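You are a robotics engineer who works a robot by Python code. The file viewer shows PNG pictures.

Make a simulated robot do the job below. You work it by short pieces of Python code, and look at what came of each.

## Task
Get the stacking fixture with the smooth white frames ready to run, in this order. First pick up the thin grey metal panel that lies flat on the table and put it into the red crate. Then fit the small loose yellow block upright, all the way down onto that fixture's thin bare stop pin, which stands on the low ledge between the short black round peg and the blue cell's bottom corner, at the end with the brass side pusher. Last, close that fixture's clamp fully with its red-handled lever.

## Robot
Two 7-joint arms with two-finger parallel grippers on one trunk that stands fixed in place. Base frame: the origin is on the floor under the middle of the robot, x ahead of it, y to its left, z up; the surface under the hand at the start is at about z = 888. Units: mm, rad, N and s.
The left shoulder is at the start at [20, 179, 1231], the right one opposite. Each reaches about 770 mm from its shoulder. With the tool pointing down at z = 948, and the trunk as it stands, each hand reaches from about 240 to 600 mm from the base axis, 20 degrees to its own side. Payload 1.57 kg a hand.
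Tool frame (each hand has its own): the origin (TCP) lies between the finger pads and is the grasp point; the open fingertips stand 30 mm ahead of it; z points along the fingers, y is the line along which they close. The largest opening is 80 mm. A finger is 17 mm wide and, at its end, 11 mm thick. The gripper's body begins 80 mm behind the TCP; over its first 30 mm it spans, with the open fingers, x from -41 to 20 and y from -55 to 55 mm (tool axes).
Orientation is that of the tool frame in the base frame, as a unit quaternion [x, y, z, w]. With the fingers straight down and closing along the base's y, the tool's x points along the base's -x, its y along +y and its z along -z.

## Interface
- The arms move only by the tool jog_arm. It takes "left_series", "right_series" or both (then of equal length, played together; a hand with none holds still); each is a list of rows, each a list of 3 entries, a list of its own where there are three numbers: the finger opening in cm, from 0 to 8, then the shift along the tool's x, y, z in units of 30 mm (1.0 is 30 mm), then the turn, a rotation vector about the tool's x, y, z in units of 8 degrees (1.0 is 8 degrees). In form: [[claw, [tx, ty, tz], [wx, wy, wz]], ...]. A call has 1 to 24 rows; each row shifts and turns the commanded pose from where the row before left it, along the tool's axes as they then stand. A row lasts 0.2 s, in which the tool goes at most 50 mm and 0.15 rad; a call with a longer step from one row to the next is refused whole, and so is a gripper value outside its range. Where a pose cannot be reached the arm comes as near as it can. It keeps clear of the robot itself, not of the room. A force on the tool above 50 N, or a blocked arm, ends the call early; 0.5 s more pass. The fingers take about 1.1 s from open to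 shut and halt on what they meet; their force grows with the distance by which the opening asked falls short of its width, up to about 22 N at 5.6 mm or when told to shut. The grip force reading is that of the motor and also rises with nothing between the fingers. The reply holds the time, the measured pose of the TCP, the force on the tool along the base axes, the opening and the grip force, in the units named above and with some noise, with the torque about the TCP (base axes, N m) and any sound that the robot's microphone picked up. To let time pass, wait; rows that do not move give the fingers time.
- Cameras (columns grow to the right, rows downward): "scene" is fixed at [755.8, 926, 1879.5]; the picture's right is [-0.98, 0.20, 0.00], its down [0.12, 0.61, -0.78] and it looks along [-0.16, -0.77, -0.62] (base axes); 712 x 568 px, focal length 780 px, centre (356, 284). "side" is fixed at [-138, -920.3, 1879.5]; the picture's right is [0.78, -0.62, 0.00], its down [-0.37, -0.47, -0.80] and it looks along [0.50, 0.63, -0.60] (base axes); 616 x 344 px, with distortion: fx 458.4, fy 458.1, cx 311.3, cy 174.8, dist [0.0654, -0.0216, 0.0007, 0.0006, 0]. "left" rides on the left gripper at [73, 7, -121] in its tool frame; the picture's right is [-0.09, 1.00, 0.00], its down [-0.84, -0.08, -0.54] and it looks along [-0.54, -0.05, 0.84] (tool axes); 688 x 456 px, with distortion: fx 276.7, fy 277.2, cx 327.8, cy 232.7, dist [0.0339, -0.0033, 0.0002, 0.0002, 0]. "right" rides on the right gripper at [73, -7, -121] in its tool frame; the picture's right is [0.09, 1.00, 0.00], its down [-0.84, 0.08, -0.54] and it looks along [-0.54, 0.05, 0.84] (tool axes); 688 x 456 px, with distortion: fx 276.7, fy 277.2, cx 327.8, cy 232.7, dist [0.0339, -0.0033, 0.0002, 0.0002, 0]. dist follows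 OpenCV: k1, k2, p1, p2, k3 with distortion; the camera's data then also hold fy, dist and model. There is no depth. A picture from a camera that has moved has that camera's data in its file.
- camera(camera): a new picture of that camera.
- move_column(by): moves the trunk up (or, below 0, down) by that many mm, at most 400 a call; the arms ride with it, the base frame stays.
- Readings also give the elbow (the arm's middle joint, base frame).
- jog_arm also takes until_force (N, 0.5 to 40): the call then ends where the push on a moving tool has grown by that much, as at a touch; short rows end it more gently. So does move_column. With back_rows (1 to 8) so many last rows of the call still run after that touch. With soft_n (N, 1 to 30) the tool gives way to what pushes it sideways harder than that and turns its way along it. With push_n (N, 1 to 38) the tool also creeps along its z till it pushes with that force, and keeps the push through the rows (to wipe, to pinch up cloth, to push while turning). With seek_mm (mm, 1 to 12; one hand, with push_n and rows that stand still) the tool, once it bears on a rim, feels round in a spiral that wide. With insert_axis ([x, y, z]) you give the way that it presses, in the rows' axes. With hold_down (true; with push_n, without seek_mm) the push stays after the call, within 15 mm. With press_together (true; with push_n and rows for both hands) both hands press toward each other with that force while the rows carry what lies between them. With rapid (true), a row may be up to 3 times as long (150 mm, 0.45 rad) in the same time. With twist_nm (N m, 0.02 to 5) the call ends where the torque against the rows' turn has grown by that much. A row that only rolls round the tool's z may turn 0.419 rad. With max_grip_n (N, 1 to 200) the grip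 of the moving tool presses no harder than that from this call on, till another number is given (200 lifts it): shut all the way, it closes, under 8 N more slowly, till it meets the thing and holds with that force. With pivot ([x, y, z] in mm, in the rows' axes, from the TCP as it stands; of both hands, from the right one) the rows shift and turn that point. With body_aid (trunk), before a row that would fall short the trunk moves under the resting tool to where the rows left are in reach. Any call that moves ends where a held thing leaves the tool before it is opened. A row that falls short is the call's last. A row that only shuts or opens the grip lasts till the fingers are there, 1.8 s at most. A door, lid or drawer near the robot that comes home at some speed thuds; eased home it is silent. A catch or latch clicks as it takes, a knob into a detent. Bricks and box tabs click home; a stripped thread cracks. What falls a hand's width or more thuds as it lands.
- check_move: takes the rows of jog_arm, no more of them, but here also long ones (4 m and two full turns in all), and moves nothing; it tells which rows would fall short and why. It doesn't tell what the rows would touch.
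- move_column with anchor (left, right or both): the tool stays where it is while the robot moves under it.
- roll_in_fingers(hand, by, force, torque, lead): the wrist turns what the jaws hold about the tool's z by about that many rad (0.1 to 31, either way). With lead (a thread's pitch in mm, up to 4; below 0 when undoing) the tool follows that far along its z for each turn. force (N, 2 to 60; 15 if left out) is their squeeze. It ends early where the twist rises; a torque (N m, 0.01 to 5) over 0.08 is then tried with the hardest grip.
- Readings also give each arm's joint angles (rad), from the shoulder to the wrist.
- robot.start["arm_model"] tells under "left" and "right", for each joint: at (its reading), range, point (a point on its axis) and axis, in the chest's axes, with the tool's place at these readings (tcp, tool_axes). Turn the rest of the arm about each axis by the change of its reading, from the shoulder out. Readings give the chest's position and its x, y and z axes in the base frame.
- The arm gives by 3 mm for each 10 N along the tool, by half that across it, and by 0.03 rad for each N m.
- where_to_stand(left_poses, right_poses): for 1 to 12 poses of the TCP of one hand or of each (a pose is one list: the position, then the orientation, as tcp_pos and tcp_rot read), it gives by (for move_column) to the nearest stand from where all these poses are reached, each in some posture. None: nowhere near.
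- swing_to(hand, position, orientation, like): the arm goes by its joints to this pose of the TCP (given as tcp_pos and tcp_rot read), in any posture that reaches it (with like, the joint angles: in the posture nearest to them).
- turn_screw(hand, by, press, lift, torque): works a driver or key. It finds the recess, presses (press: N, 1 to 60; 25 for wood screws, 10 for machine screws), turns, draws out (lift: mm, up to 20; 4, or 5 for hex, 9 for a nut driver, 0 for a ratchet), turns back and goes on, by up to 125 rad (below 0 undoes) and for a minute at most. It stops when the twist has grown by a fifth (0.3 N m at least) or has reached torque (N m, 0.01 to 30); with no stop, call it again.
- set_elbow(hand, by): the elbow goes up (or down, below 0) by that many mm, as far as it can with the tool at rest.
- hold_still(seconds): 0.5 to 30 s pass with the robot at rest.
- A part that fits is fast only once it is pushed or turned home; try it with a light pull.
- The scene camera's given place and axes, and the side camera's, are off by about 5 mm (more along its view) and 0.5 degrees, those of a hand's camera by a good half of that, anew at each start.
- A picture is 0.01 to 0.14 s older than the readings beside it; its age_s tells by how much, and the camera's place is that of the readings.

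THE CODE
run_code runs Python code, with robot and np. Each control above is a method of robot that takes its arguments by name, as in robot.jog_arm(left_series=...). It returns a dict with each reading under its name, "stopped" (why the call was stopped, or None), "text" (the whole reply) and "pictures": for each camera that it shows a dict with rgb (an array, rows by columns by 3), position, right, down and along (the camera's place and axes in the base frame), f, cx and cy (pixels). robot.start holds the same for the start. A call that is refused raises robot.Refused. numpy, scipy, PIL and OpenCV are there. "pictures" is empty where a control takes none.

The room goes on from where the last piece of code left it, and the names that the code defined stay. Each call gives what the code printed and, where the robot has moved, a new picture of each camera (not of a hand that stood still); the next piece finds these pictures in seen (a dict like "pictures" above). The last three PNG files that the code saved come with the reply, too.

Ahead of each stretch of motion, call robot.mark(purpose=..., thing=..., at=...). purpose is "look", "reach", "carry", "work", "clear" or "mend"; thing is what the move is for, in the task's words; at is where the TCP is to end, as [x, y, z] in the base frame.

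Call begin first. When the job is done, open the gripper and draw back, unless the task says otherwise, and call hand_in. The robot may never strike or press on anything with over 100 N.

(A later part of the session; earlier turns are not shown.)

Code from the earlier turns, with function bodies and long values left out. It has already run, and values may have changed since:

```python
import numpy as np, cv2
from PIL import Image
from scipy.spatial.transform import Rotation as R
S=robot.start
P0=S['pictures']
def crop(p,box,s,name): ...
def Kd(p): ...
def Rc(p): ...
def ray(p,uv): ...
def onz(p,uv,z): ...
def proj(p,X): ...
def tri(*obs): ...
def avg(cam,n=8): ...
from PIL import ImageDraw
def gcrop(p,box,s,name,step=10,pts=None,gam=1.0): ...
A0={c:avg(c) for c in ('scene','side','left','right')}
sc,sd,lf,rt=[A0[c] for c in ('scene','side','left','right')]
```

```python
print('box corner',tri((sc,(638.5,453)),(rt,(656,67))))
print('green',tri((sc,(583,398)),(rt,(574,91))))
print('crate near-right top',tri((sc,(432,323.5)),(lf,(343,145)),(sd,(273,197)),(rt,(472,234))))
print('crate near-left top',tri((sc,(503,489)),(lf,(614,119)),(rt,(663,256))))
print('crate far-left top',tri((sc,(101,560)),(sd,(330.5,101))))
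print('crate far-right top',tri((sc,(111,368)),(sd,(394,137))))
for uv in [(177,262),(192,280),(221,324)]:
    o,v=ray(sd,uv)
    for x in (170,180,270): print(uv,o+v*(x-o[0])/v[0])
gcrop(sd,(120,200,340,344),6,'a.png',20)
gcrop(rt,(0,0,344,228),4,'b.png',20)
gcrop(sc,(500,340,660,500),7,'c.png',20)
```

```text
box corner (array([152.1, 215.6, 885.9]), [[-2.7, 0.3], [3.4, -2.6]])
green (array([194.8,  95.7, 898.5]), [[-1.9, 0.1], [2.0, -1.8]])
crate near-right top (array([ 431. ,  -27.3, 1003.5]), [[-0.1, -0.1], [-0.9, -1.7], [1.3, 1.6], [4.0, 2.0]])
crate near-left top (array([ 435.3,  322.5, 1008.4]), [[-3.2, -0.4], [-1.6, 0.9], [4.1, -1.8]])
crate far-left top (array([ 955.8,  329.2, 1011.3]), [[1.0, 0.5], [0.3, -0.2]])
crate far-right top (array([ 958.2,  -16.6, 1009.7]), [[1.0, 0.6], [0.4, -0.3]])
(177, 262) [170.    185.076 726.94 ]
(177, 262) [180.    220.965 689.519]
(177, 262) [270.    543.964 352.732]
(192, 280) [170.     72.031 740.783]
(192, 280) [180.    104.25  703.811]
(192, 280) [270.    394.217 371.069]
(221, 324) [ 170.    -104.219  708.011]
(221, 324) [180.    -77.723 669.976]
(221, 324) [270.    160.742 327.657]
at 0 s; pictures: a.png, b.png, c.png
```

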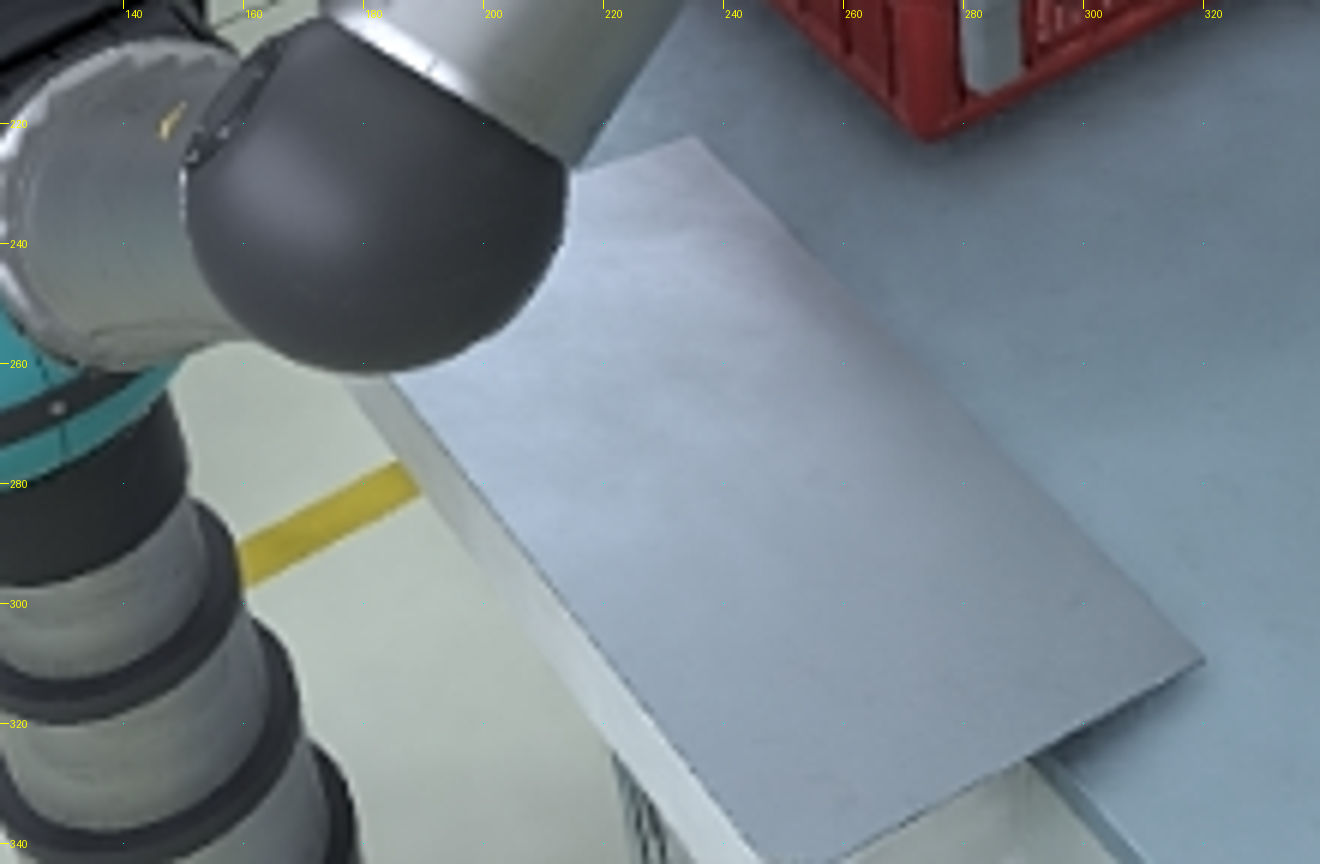

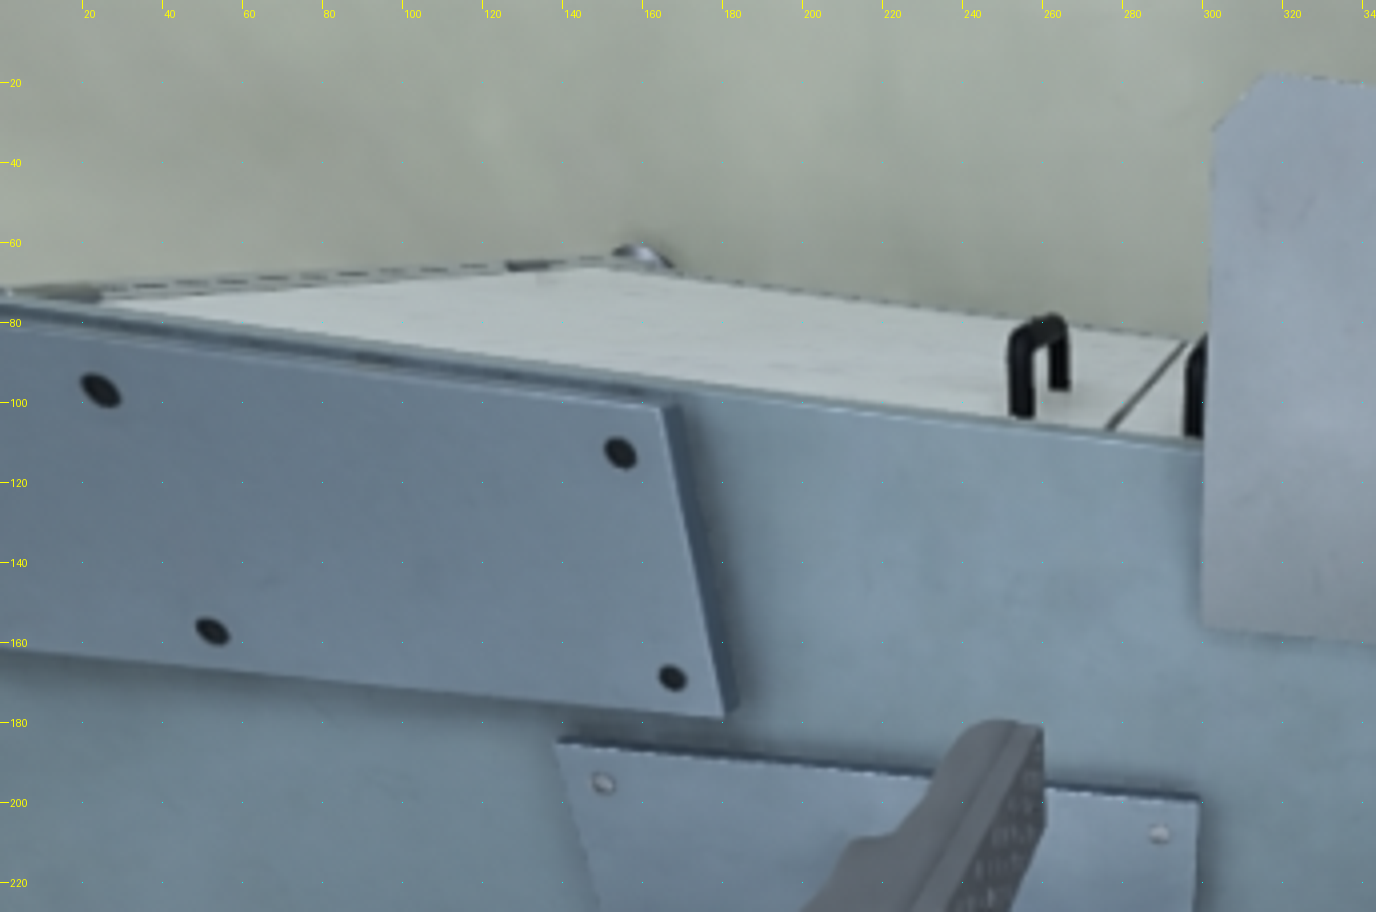

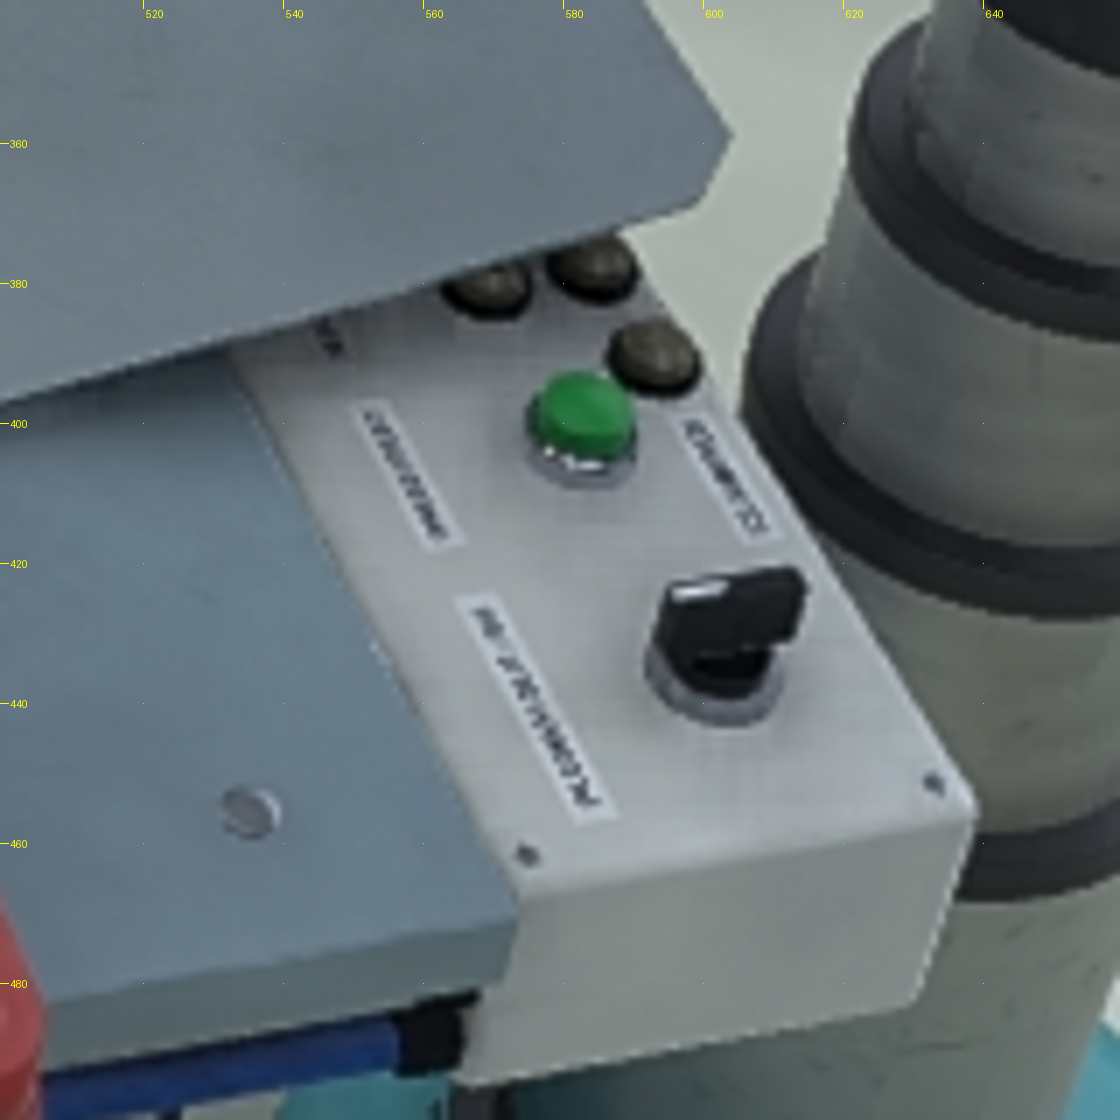

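```python
from scipy.optimize import least_squares
AM=S['arm_model']; CH0=np.array(S['chest position'])
def fk(h,q,dz=0):
    m=AM[h]; T=np.eye(4); pts=[]
    for i in range(7):
        p=np.array(m['point'][i]);a=np.array(m['axis'][i]);a=a/np.linalg.norm(a)
        pts.append(T[:3,:3]@p+T[:3,3])
        Ri=R.from_rotvec(a*(q[i]-m['at'][i])).as_matrix()
        Ti=np.eye(4);Ti[:3,:3]=Ri;Ti[:3,3]=p-Ri@p; T=T@Ti
    off=CH0+[0,0,dz]
    return T[:3,:3]@np.array(m['tcp'])+T[:3,3]+off, T[:3,:3]@np.array(m['tool_axes']).T, np.array(pts)+off
def ik(h,pos,M,q0,dz=0,w=0.5):
    rg=np.array(AM[h]['range']); q0=np.clip(q0,rg[:,0]+1e-3,rg[:,1]-1e-3)
    def f(q):
        p,Mq,_=fk(h,q,dz)
        return np.r_[p-pos,200*R.from_matrix(Mq@M.T).as_rotvec(),w*(q-q0)]
    r=least_squares(f,q0,bounds=(rg[:,0],rg[:,1]))
    return r.x,np.linalg.norm(r.fun[:6])
print(fk('right',S['right_joint angles']))
for uv in [(232,344),(245,343),(258,343),(275,334),(290,326)]:
    o,v=ray(sd,uv); print(uv,o+v*(150-o[0])/v[0],onz(sd,uv,885))
print(onz(sc,(630.5,482),800),onz(sc,(630.5,482),810))
gcrop(sc,(215,245,325,335),10,'a.png',10,gam=.7)
gcrop(sd,(370,190,440,260),14,'b.png',10,gam=.7)
gcrop(rt,(270,250,380,345),10,'c.png',10,gam=.7)
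```

```text
(array([ 249.804, -313.668, 1308.37 ]), array([[-1.   ,  0.002,  0.001],
       [ 0.002,  1.   , -0.   ],
       [-0.001, -0.   , -1.   ]]), array([[  20.6  , -112.5  , 1231.2  ],
       [  20.6  , -178.5  , 1231.2  ],
       [  15.425, -251.643, 1278.691],
       [  26.786, -414.888, 1403.588],
       [ 100.686, -396.896, 1452.692],
       [ 249.516, -313.532, 1518.37 ],
       [ 249.591, -313.568, 1463.37 ]]))
(232, 344) [ 150.    -210.829  754.439] [ 116.578 -293.161  885.   ]
(245, 343) [ 150.    -293.807  857.758] [ 142.321 -310.511  885.   ]
(258, 343) [ 150.    -362.604  939.661] [ 166.75  -330.169  885.   ]
(275, 334) [ 150.    -440.26  1062.903] [ 212.743 -335.679  885.   ]
(290, 326) [ 150.    -495.341 1150.558] [ 254.92  -340.527  885.   ]
[137.751 209.044 800.   ] [143.476 215.685 810.   ]
at 0 s; pictures: a.png, b.png, c.png
```

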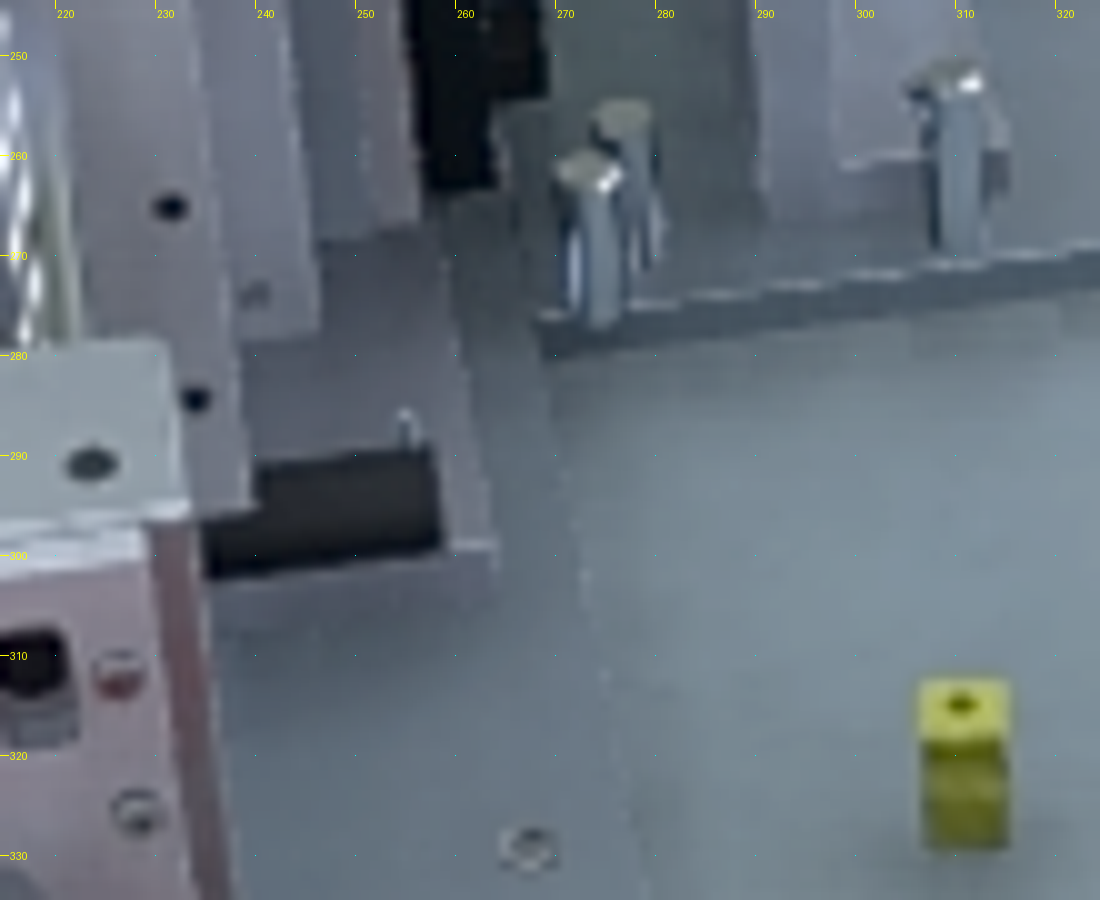

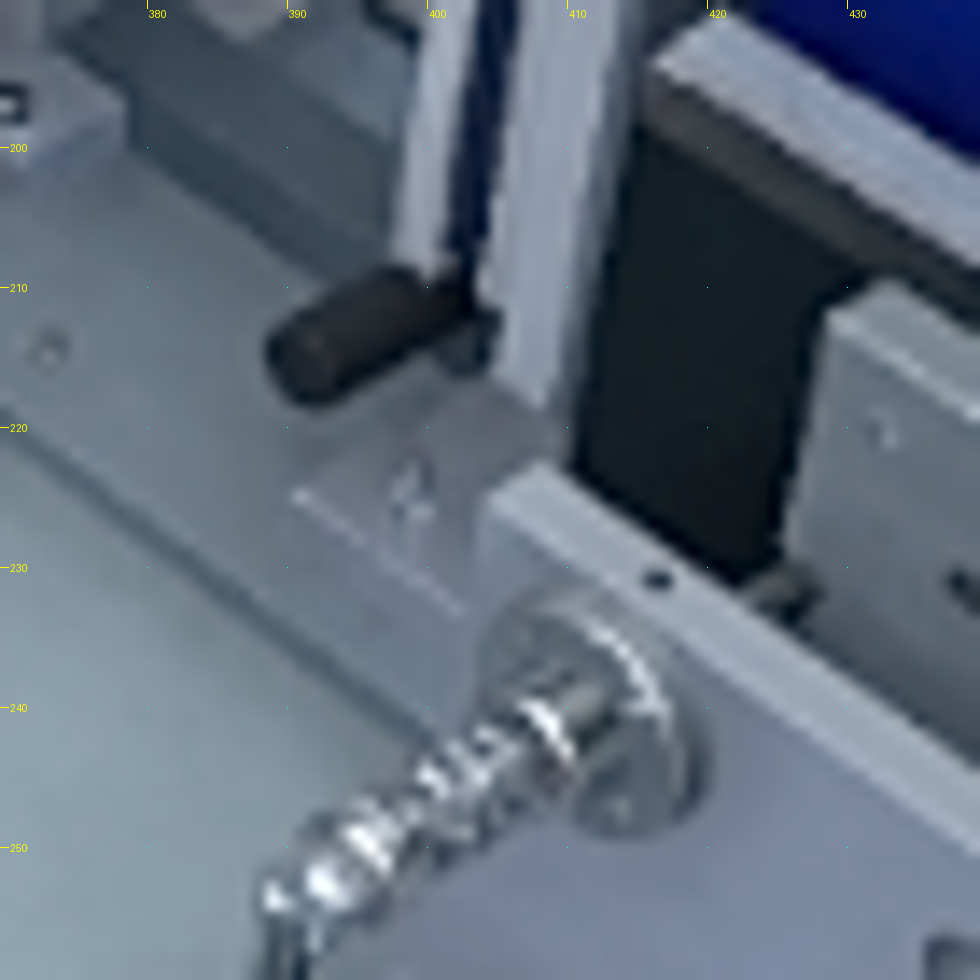

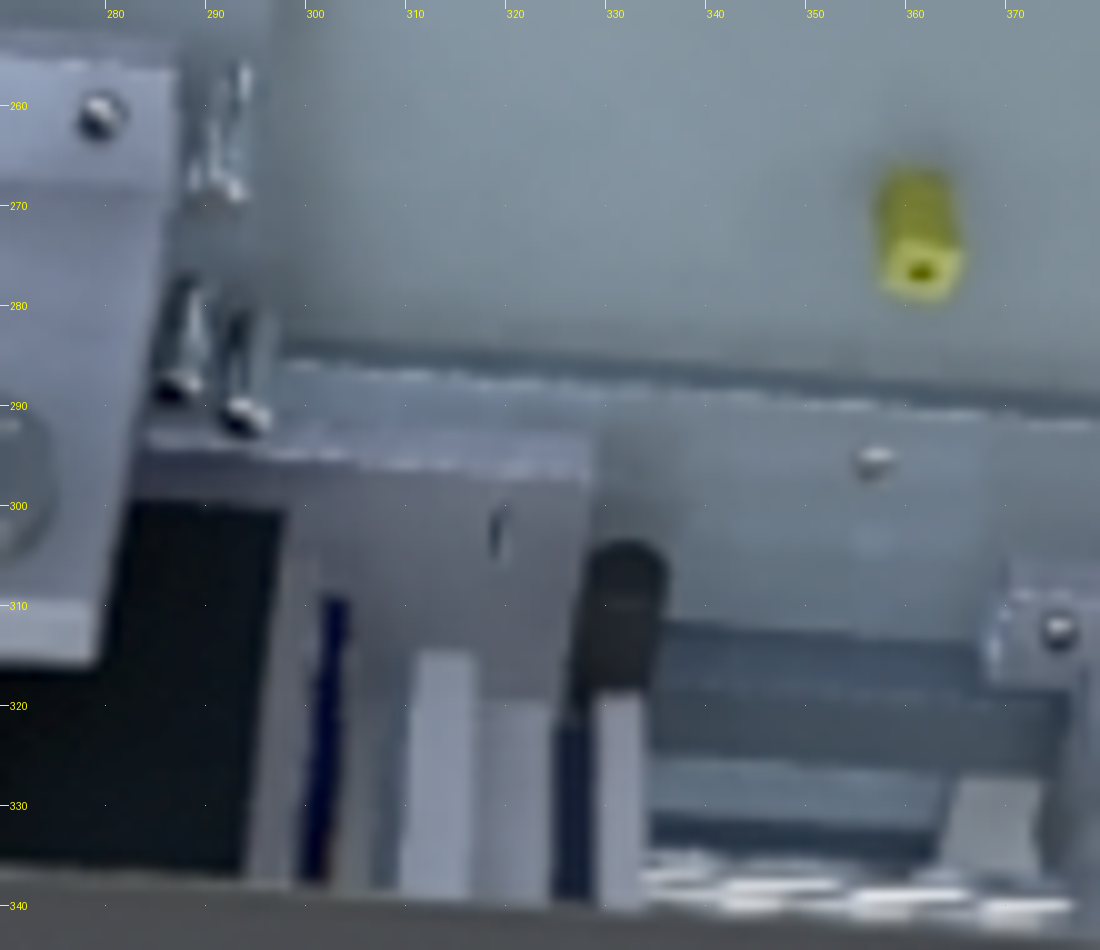

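```python
print('pin top',tri((sc,(255,286)),(sd,(399.3,222.5)),(rt,(319.3,305))))
print('peg end',tri((sc,(258,294.3)),(sd,(391.3,215.3)),(rt,(332,307))))
print('ledge corner',tri((sc,(264,299)),(sd,(390.3,224.7)),(rt,(328.2,297.2))))
gcrop(sc,(260,140,440,290),7,'a.png',10,gam=.8)
gcrop(sd,(340,220,510,344),8,'b.png',10,gam=.8)
gcrop(lf,(0,130,200,330),6,'c.png',10,gam=.8)
```

```text
pin top (array([ 711.7, -287.2,  931.2]), [[0.0, -1.9], [1.8, 0.7], [2.9, -1.0]])
peg end (array([ 709.8, -254.4,  936.9]), [[-0.5, -2.2], [1.5, 1.0], [3.1, -1.0]])
ledge corner (array([ 698.3, -265.3,  914.1]), [[-0.3, -2.1], [1.8, 0.6], [2.9, -1.3]])
at 0 s; pictures: a.png, b.png, c.png
```

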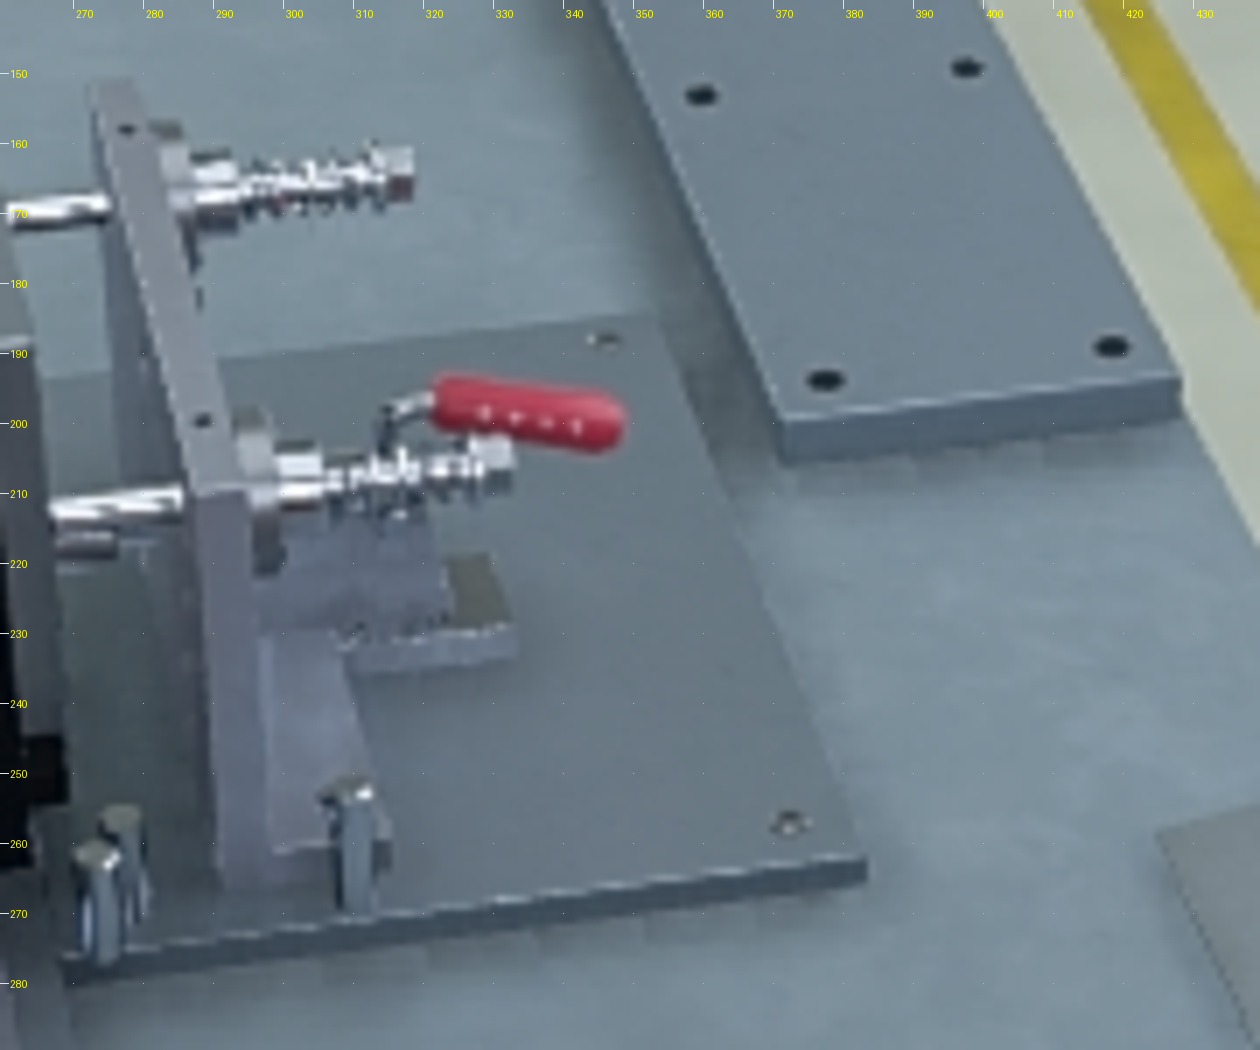

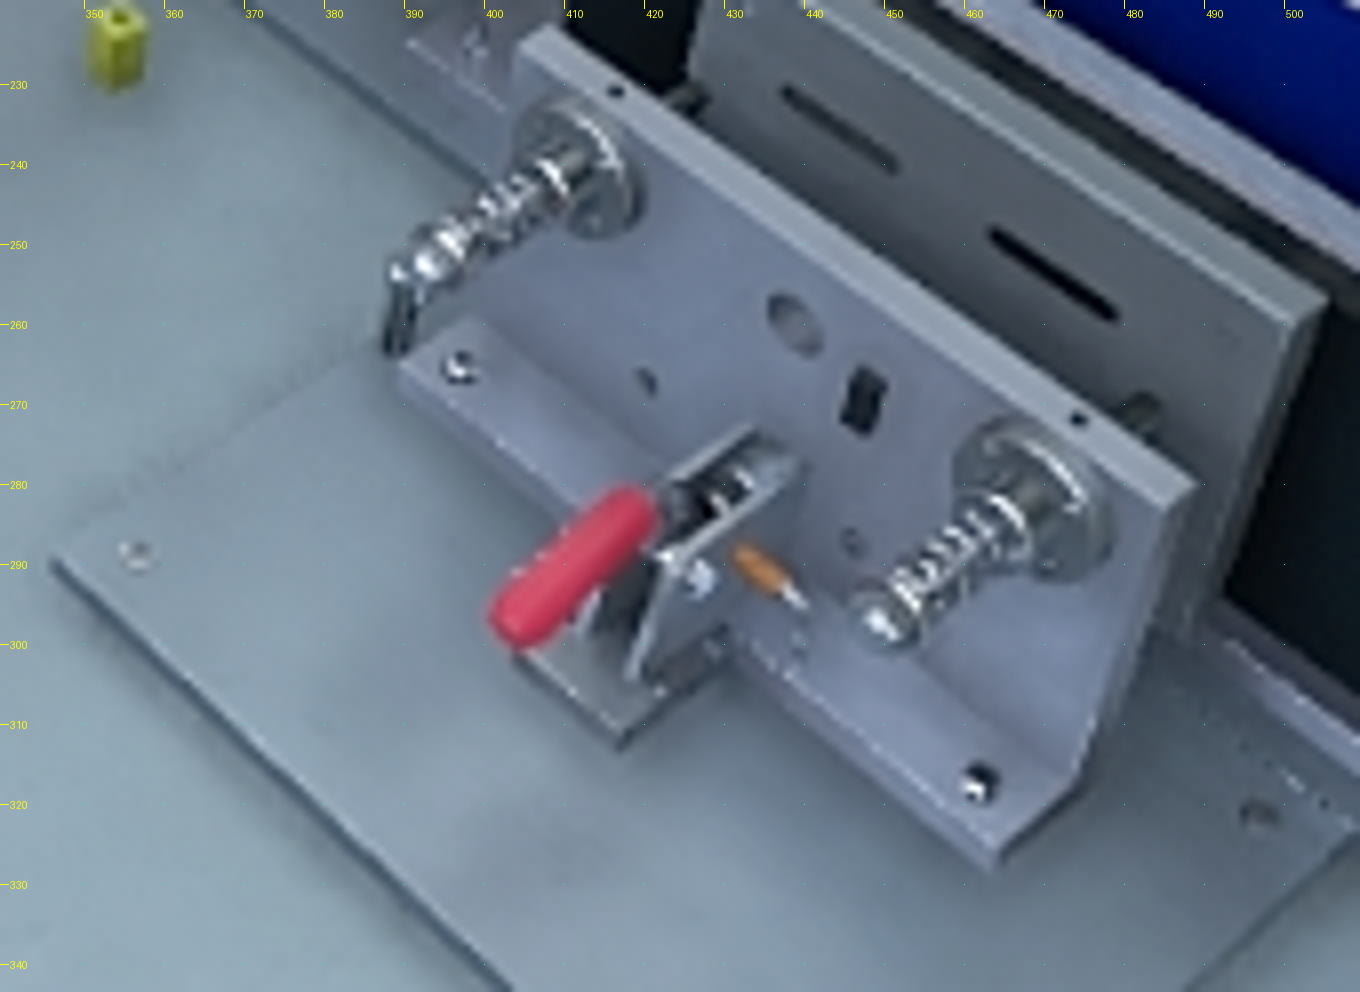

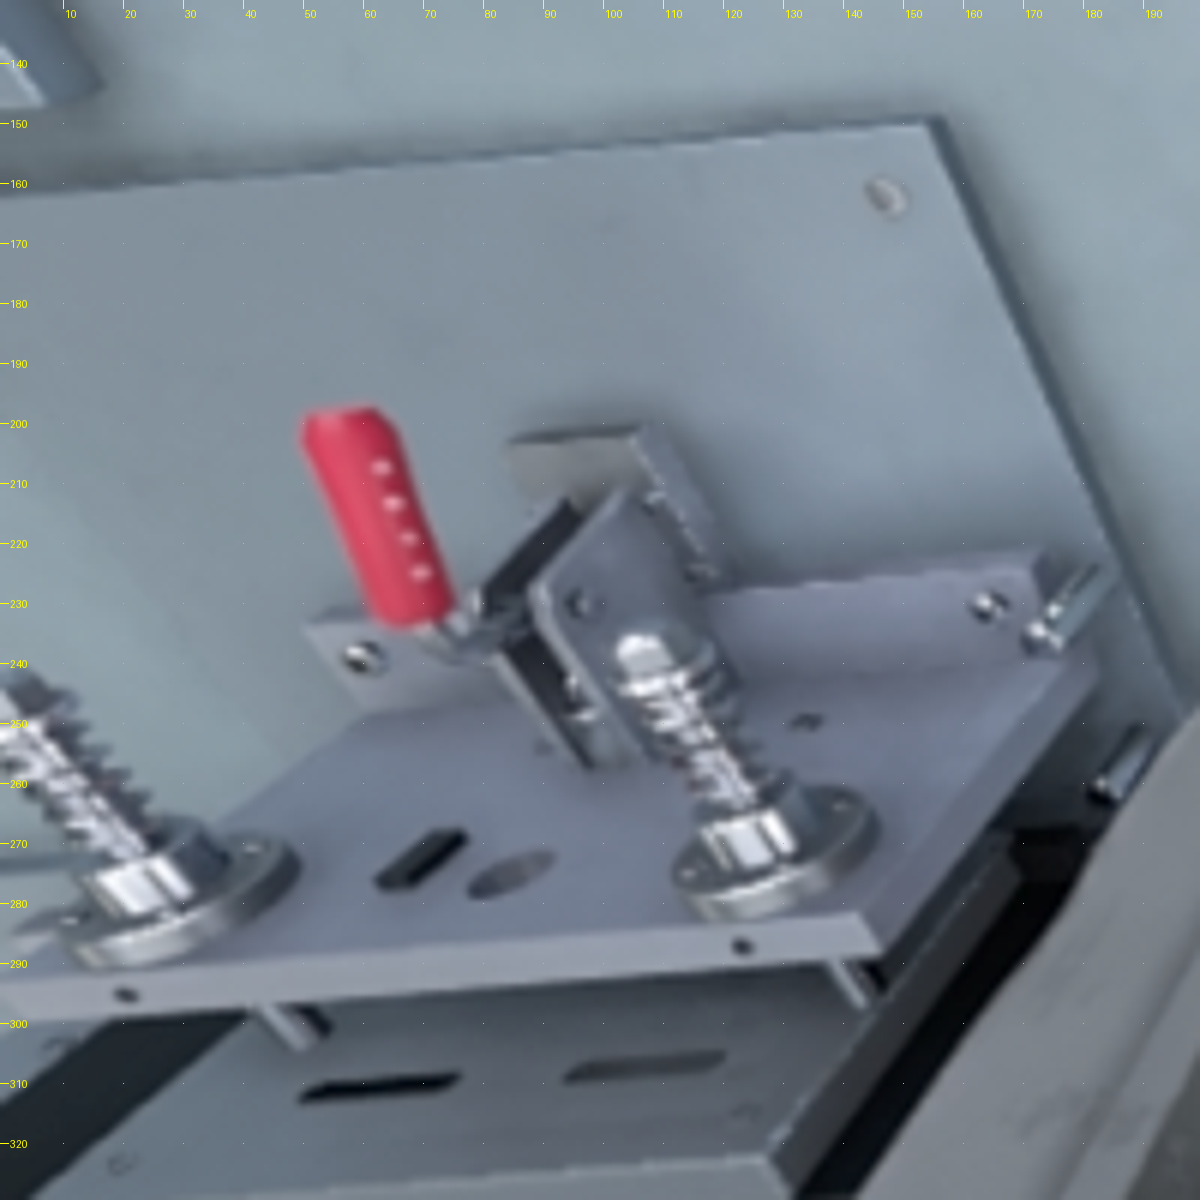

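```python
V={'sc':(sc,'scene'),'sd':(sd,'side'),'lf':(lf,'left'),'rt':(rt,'right')}
OBS={
'pFR':{'sc':(424.6,258),'sd':(320.4,309.5),'rt':(299.8,156),'lf':(129,92)},
'pFL':{'sc':(492,399.3),'sd':(235.4,222),'rt':(508.5,174.5),'lf':(392.3,63.5)},
'pR1':{'sc':(511.5,234),'rt':(302.5,32)},
'pR2':{'sc':(522.5,236.5),'rt':(316,18)},
'pL1':{'sc':(604,358.5),'rt':(578,46)},
'pL2':{'sc':(599.3,368.7),'rt':(580.5,59)},
'tcorner':{'sc':(573,470),'rt':(615,142.7)},
'tscrew':{'sc':(535,455.5),'rt':(579.7,167.3),'lf':(482.7,29.5)},
'block':{'sc':(310.7,314.9),'sd':(354.5,221.6),'rt':(361.6,276.6),'lf':(265,234.3)},
'ledge':{'sc':(264,299),'sd':(390.3,224.7),'rt':(328.2,297.2)},
'pin':{'sc':(255,286),'sd':(399.3,222.5),'rt':(319.3,305)},
'peg':{'sc':(258,294.3),'sd':(391.3,215.3),'rt':(332,307)},
'bscrew':{'sc':(267.2,329.2),'sd':(373,214.3),'rt':(356.9,295.6),'lf':(275.7,261.3)},
'cscrew':{'sc':(372.3,257),'sd':(356.4,288.7),'rt':(289.2,207.6),'lf':(147.2,162.2)},
'cscrew2':{'sc':(345.8,187.8),'rt':(150.2,195)},
'ccorner':{'sc':(383.3,261.8),'sd':(345.7,288.8),'rt':(299.3,199.5),'lf':(153.8,150.3)},
'h1':{'sc':(288.5,199.6),'sd':(416.5,230.8),'lf':(123.1,287.1)},
'h2':{'sc':(277.6,158),'sd':(474.3,271.7),'lf':(20.5,295.1)},
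'k1':{'sc':(377.4,193.8),'rt':(167.5,169)},
'k2':{'sc':(418.3,189),'rt':(154.5,112.7)},
'k3':{'sc':(359.7,153.1),'rt':(52.5,157.3)},
'k4':{'sc':(397.5,149.2),'rt':(24.7,97)},
'boxc':{'sc':(632.8,451.3),'rt':(650,72.5)},
'boxc2':{'sc':(574.8,461.6),'rt':(608.3,135.7)},
}
def corr(p,d):
    q=dict(p); M=Rc(p); q['position']=np.array(p['position'])+M@d[:3]; M2=M@R.from_rotvec(d[3:6]).as_matrix()
    q['right'],q['down'],q['along']=M2.T; q['cx']=p['cx']-0.5*PPO; q['cy']=p['cy']-0.5*PPO; return q
PPO=1
CAMS=['scene','side','left','right']
CAL={c:np.zeros(6) for c in CAMS}
def BA(sig=0.4,zpri={}):
    names=list(OBS); X0=np.array([tri(*[(V[v][0],uv) for v,uv in OBS[n].items()])[0] for n in names])
    def f(x):
        D={c:x[6*i:6*i+6] for i,c in enumerate(CAMS)}; X=x[24:].reshape(-1,3); r=[]
        for v,(p,c) in V.items():
            idx=[i for i,n in enumerate(names) if v in OBS[n]]
            if not idx: continue
            r.append(((proj(corr(p,D[c]),X[idx])-np.array([OBS[names[i]][v] for i in idx]))/sig).ravel())
        for c in CAMS:
            k=1 if c in('scene','side') else .55
            r.append(D[c]/(k*np.array([4,4,7,.007,.007,.007])))
        r.append([(X[names.index(n),2]-z)/1.5 for n,z in zpri.items()])
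        return np.concatenate(r)
    s=least_squares(f,np.r_[np.zeros(24),X0.ravel()],x_scale=np.r_[np.tile([1,1,1,.002,.002,.002],4),np.ones(X0.size)],loss='soft_l1',f_scale=2)
    for i,c in enumerate(CAMS): CAL[c]=s.x[6*i:6*i+6]; print(c,CAL[c][:3],np.degrees(CAL[c][3:]))
    X=dict(zip(names,s.x[24:].reshape(-1,3)))
    for n in names: print(n,X[n].round(1),{v:(proj(corr(V[v][0],CAL[V[v][1]]),X[n])-uv).round(1).tolist() for v,uv in OBS[n].items()})
    print(s.cost)
    return X
X=BA(zpri={'tcorner':888})
def C(p,c): return corr(p,CAL[c])
scc,sdc,lfc,rtc=C(sc,'scene'),C(sd,'side'),C(lf,'left'),C(rt,'right')
print('handle end',tri((scc,(348.5,200.3)),(sdc,(403,298)),(lfc,(56,200))))
print('handle root',tri((scc,(321.3,197)),(sdc,(419.5,282.5)),(lfc,(68.5,231))))
print('pivot',tri((sdc,(426.7,291.7)),(lfc,(96,230))))
print('crate near-right top',tri((scc,(432,323.5)),(lfc,(343,145)),(sdc,(273,197)),(rtc,(472,234))))
print('crate near-left top',tri((scc,(503,489)),(lfc,(614,119)),(rtc,(663,256))))
print('crate far-left top',tri((scc,(101,560)),(sdc,(330.5,101))))
print('crate far-right top',tri((scc,(111,368)),(sdc,(394,137))))
gcrop(sd,(510,40,616,200),7,'a.png',10,gam=.8)
```

```text
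scene [-2.012 -0.123 -3.384] [ 0.217 -0.076  0.599]
side [2.245 1.042 0.775] [ 0.068  0.216 -0.042]
left [ 0.043 -1.701  1.704] [ 0.082 -0.145  0.167]
right [ 0.258  0.176 -0.844] [ 0.016  0.164 -0.361]
pFR [ 348.7 -359.6  893.3] {'sc': [-0.1, 0.3], 'sd': [0.1, -0.4], 'rt': [-0.2, -0.0], 'lf': [-0.0, -0.2]}
pFL [347.2  60.3 892.8] {'sc': [-0.4, 0.1], 'sd': [-0.3, 0.1], 'rt': [0.2, 0.2], 'lf': [-0.2, -0.2]}
pR1 [ 156.4 -360.5  926.8] {'sc': [-0.0, -0.0], 'rt': [0.0, -0.0]}
pR2 [ 139.  -342.   930.2] {'sc': [-0.0, -0.0], 'rt': [0.0, -0.0]}
pL1 [138.   41.8 929.9] {'sc': [-0.2, 0.0], 'rt': [0.1, -0.1]}
pL2 [152.9  58.9 924.7] {'sc': [0.4, -0.1], 'rt': [-0.1, 0.2]}
tcorner [271.4 227.6 888.5] {'sc': [0.1, 0.0], 'rt': [-0.1, 0.1]}
tscrew [320.1 189.6 891.2] {'sc': [-0.0, -0.1], 'rt': [0.1, -0.4], 'lf': [0.0, 0.2]}
block [ 620.  -194.3  921.5] {'sc': [0.1, 0.1], 'sd': [-0.0, 0.1], 'rt': [0.1, -0.1], 'lf': [-0.1, 0.2]}
ledge [ 701.3 -267.7  916.6] {'sc': [-0.1, -0.1], 'sd': [0.1, -0.2], 'rt': [0.1, -0.4]}
pin [ 714.7 -289.6  933.9] {'sc': [0.1, 0.1], 'sd': [0.2, -0.2], 'rt': [-0.0, -0.1]}
peg [ 712.6 -256.7  939.3] {'sc': [-0.3, -0.2], 'sd': [-0.2, 0.2], 'rt': [0.2, -0.1]}
bscrew [ 704.4 -191.6  903.3] {'sc': [0.2, 0.2], 'sd': [0.0, -0.0], 'rt': [-0.1, 0.4], 'lf': [-0.1, -0.1]}
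cscrew [ 458.9 -375.8  903.2] {'sc': [0.2, -0.3], 'sd': [0.1, 0.4], 'rt': [0.1, 0.1], 'lf': [0.2, 0.1]}
cscrew2 [ 459.2 -660.9  903.4] {'sc': [0.4, 0.5], 'rt': [-0.3, 0.4]}
ccorner [ 439.4 -356.2  900.8] {'sc': [0.3, 0.0], 'sd': [0.3, -0.1], 'rt': [-0.3, 0.3], 'lf': [0.2, -0.3]}
h1 [ 624.5 -413.5 1045. ] {'sc': [-0.0, -0.0], 'sd': [-0.1, 0.1], 'lf': [0.0, 0.0]}
h2 [ 624.2 -588.3 1045. ] {'sc': [0.0, -0.0], 'sd': [-0.1, 0.2], 'lf': [0.0, 0.2]}
k1 [ 394.5 -609.5  910.4] {'sc': [-0.1, -0.1], 'rt': [0.1, -0.1]}
k2 [ 294.4 -609.7  909.9] {'sc': [-0.1, -0.0], 'rt': [0.0, -0.0]}
k3 [ 394.1 -811.9  910.4] {'sc': [-0.1, -0.1], 'rt': [0.1, -0.1]}
k4 [ 294.1 -813.1  909. ] {'sc': [-0.1, -0.1], 'rt': [0.0, -0.1]}
boxc [160.3 210.7 885.5] {'sc': [0.0, -0.0], 'rt': [-0.0, 0.0]}
boxc2 [260.6 210.4 885.5] {'sc': [-0.1, 0.0], 'rt': [0.1, -0.1]}
16.56769492607542
handle end (array([ 486.8, -502.4,  971.6]), [[-1.1, -0.6], [-0.3, -0.1], [0.1, -1.3]])
handle root (array([ 542.9, -503.8,  985.8]), [[0.5, -0.2], [-0.1, 0.5], [0.7, 1.0]])
pivot (array([ 572. , -510.3,  935.4]), [[-0.5, 0.5], [-0.1, 0.9]])
crate near-right top (array([ 432.6,  -29. , 1003.9]), [[0.7, 0.9], [-2.0, 0.4], [-1.0, 1.2], [0.9, 3.2]])
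crate near-left top (array([ 435.5,  321.9, 1008.3]), [[0.4, -0.0], [-0.5, 0.8], [0.1, -0.2]])
crate far-left top (array([ 963.3,  321.1, 1011.2]), [[0.9, 0.4], [0.3, -0.2]])
crate far-right top (array([ 962.9,  -26. , 1012. ]), [[1.2, 0.7], [0.5, -0.4]])
at 0 s; pictures: a.png
```

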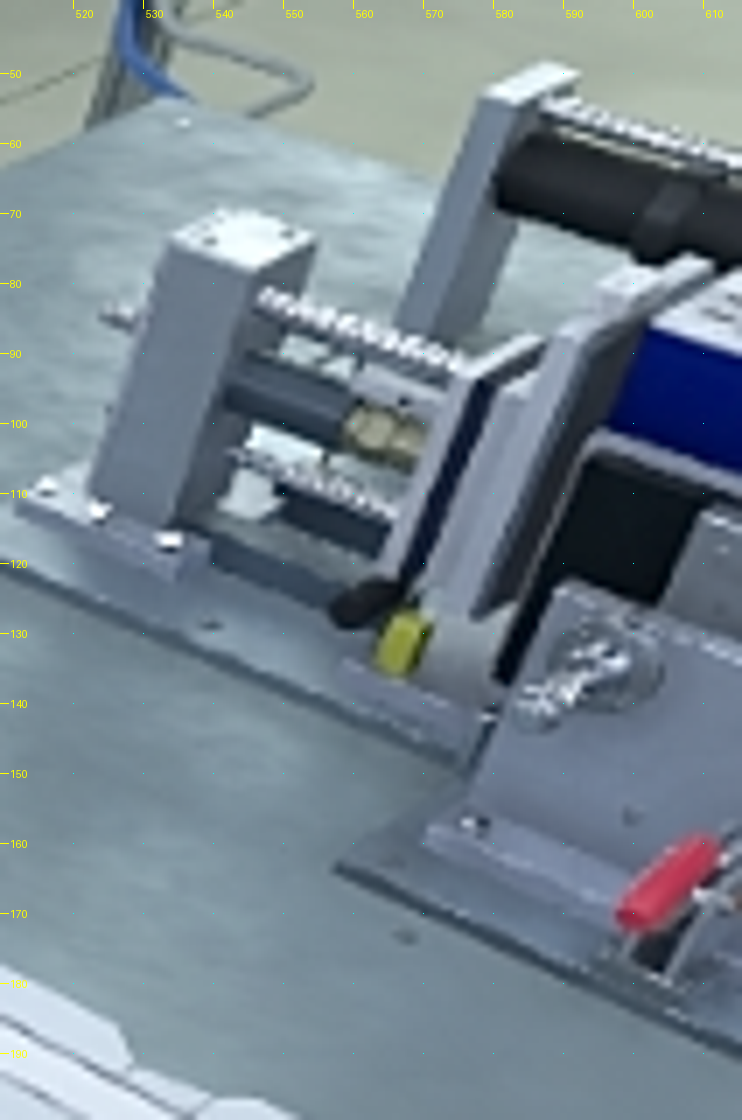

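```python
from scipy.spatial.transform import Slerp, RotationSpline
from scipy.interpolate import CubicSpline, PchipInterpolator
def unit(v): v=np.array(v,float); return v/np.linalg.norm(v)
def frame(z,y):
    z=unit(z); y=np.array(y,float); y=unit(y-z*(y@z)); return np.array([np.cross(y,z),y,z]).T
def Rz(d): return R.from_euler('z',d,degrees=True).as_matrix()
def Ry(d): return R.from_euler('y',d,degrees=True).as_matrix()
def Rx(d): return R.from_euler('x',d,degrees=True).as_matrix()
LAST=S
def pose(r=None,h='right'):
    r=r or LAST; return np.array(r[h+'_tcp_pos'],float),R.from_quat(r[h+'_tcp_rot']).as_matrix()
def torows(p0,M0,seq):
    rows=[]
    for p,M,g in seq:
        rows.append([float(g)/10,(M0.T@(p-p0)/30).tolist(),(np.degrees(R.from_matrix(M0.T@M).as_rotvec())/8).tolist()]); p0,M0=np.array(p,float),M
    return rows
def chk(seq,h='right'):
    r=robot.check_move(**{h+'_series':torows(*pose(h=h),[(np.array(p,float),M,g) for p,M,g in seq])}); print(r['text']); return r
# crate inside
for n,uv in {'floor FR':(137,414),'floor far edge':(126,480),'floor far edge2':(124,545),'floor NR':(418,373),'floor near':(450,432),'floor right':(280,392)}.items(): print(n,onz(scc,uv,896).round())
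for n,uv in {'rim near in':(463,405),'rim near out':(470,405),'rim far in':(111,460),'rim right in':(280,346.5),'rim left in':(300,521)}.items(): print(n,onz(scc,uv,1010).round())
for n,uv in {'rim near in':(480,139),'rim near out':(480,131),'rim right in':(352,260),'rim left in':(570,210)}.items(): print('L',n,onz(lfc,uv,1010).round())
for n,uv in {'floor far':(400,328),'floor left':(520,210)}.items(): print('L',n,onz(lfc,uv,896).round())
print('hole',tri((scc,(411,390.5)),(lfc,(367.5,155.5)),(sdc,(273,190.3))))
print('tower top',tri((scc,(196.5,286)),(sdc,(386.3,143.7))),tri((scc,(223.5,291)),(sdc,(371,145))))
n_=unit([0.179,0,1]);u_=unit([1,0,-0.179]);v_=np.array([0,1.,0]);PC=np.array([243.2,-149.8,911.3])
MP=np.array([u_,v_,n_]).T
psi=np.radians(14); zt=v_*np.cos(psi)+u_*np.sin(psi); MG=frame(zt,n_); PG=PC-zt*(175/np.cos(psi)); print(PG,MG)
def held(c,M): return c+M@MP.T@(PG-PC), M@MP.T@MG
seq=[(PG-zt*115,MG,30),(PG,MG,30),(*held(PC+[20,0,170],np.eye(3)),0),(*held([480,40,1095],Rz(-45)),0),(*held([715,110,1060],Ry(8)@Rz(-90)),0),(*held([745,110,970],Ry(20)@Rz(-90)),0)]
q=np.array(S['right_joint angles'])
for p,M,g in seq:
    q,e=ik('right',p,M,q); print(p.round(),q.round(2),round(e,1),fk('right',q)[2][[3,5]].round().tolist())
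chk(seq)
pts=[proj(sdc,[150,y,z]) for y in range(200,-351,-50) for z in (885,810)]
gcrop(sd,(150,230,320,344),7,'a.png',10,pts=pts,gam=1.6)
```

```text
floor FR [945. -32. 896.]
floor far edge [960. 105. 896.]
floor far edge2 [960. 222. 896.]
floor NR [455. -26. 896.]
floor near [440. 118. 896.]
floor right [702. -32. 896.]
rim near in [ 442.  165. 1010.]
rim near out [ 432.  167. 1010.]
rim far in [ 958.  160. 1010.]
rim right in [ 695.  -23. 1010.]
rim left in [ 713.  315. 1010.]
L rim near in [ 441.  158. 1010.]
L rim near out [ 431.  156. 1010.]
L rim right in [ 633.  -23. 1010.]
L rim left in [ 566.  316. 1010.]
L floor far [971. 100. 896.]
L floor left [627. 323. 896.]
hole (array([482.8,  37. , 941.6]), [[1.9, -8.7], [13.3, 6.1], [1.1, 6.4]])
tower top (array([ 816.7, -115.6, 1086.2]), [[-0.3, -0.2], [-0.2, 0.1]]) (array([ 773.6,  -91.4, 1086.7]), [[-0.0, -0.0], [-0.0, 0.0]])
[ 200.25  -324.8    918.988] [[-0.955  0.176  0.238]
 [ 0.242 -0.     0.97 ]
 [ 0.171  0.984 -0.043]]
[ 173. -436.  924.] [-0.45  0.7   0.84  1.21 -0.99  2.01 -3.  ] 68.6 [[-53.0, -382.0, 1034.0], [101.0, -597.0, 983.0]]
[ 200. -325.  919.] [-0.34  0.48  0.75  1.44 -1.11  2.01 -3.  ] 24.3 [[-44.0, -329.0, 989.0], [145.0, -518.0, 948.0]]
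[ 220. -325. 1081.] [-0.3   0.6   0.9   1.72 -0.78  1.94 -2.75] 0.0 [[-29.0, -360.0, 1007.0], [169.0, -529.0, 1081.0]]
[ 325.  -53. 1095.] [-0.42  0.35 -0.23  2.51 -2.55  0.35 -1.89] 31.9 [[-67.0, -273.0, 968.0], [165.0, -166.0, 1056.0]]
[ 542.  154. 1084.] [ 1.32 -0.34 -1.71  1.06 -0.03 -1.65 -3.  ] 0.0 [[276.0, -54.0, 1161.0], [340.0, 204.0, 1113.0]]
[ 581.  154. 1030.] [ 1.36 -0.4  -1.83  0.8   0.29 -1.38 -3.  ] 7.1 [[271.0, -40.0, 1170.0], [385.0, 195.0, 1100.0]]
right hand would fall short: row 1, 2, 3, 4, 5, 6 (row 1: joint 6, 7 at its end (1 is at the shoulder); short by 120.0 mm and 0.471 rad; the last pose is in reach with the trunk moved by -50.0 mm; with body_aid the robot looks for a place from which the rows are in reach)
at 0 s; pictures: scene, side, a.png
```

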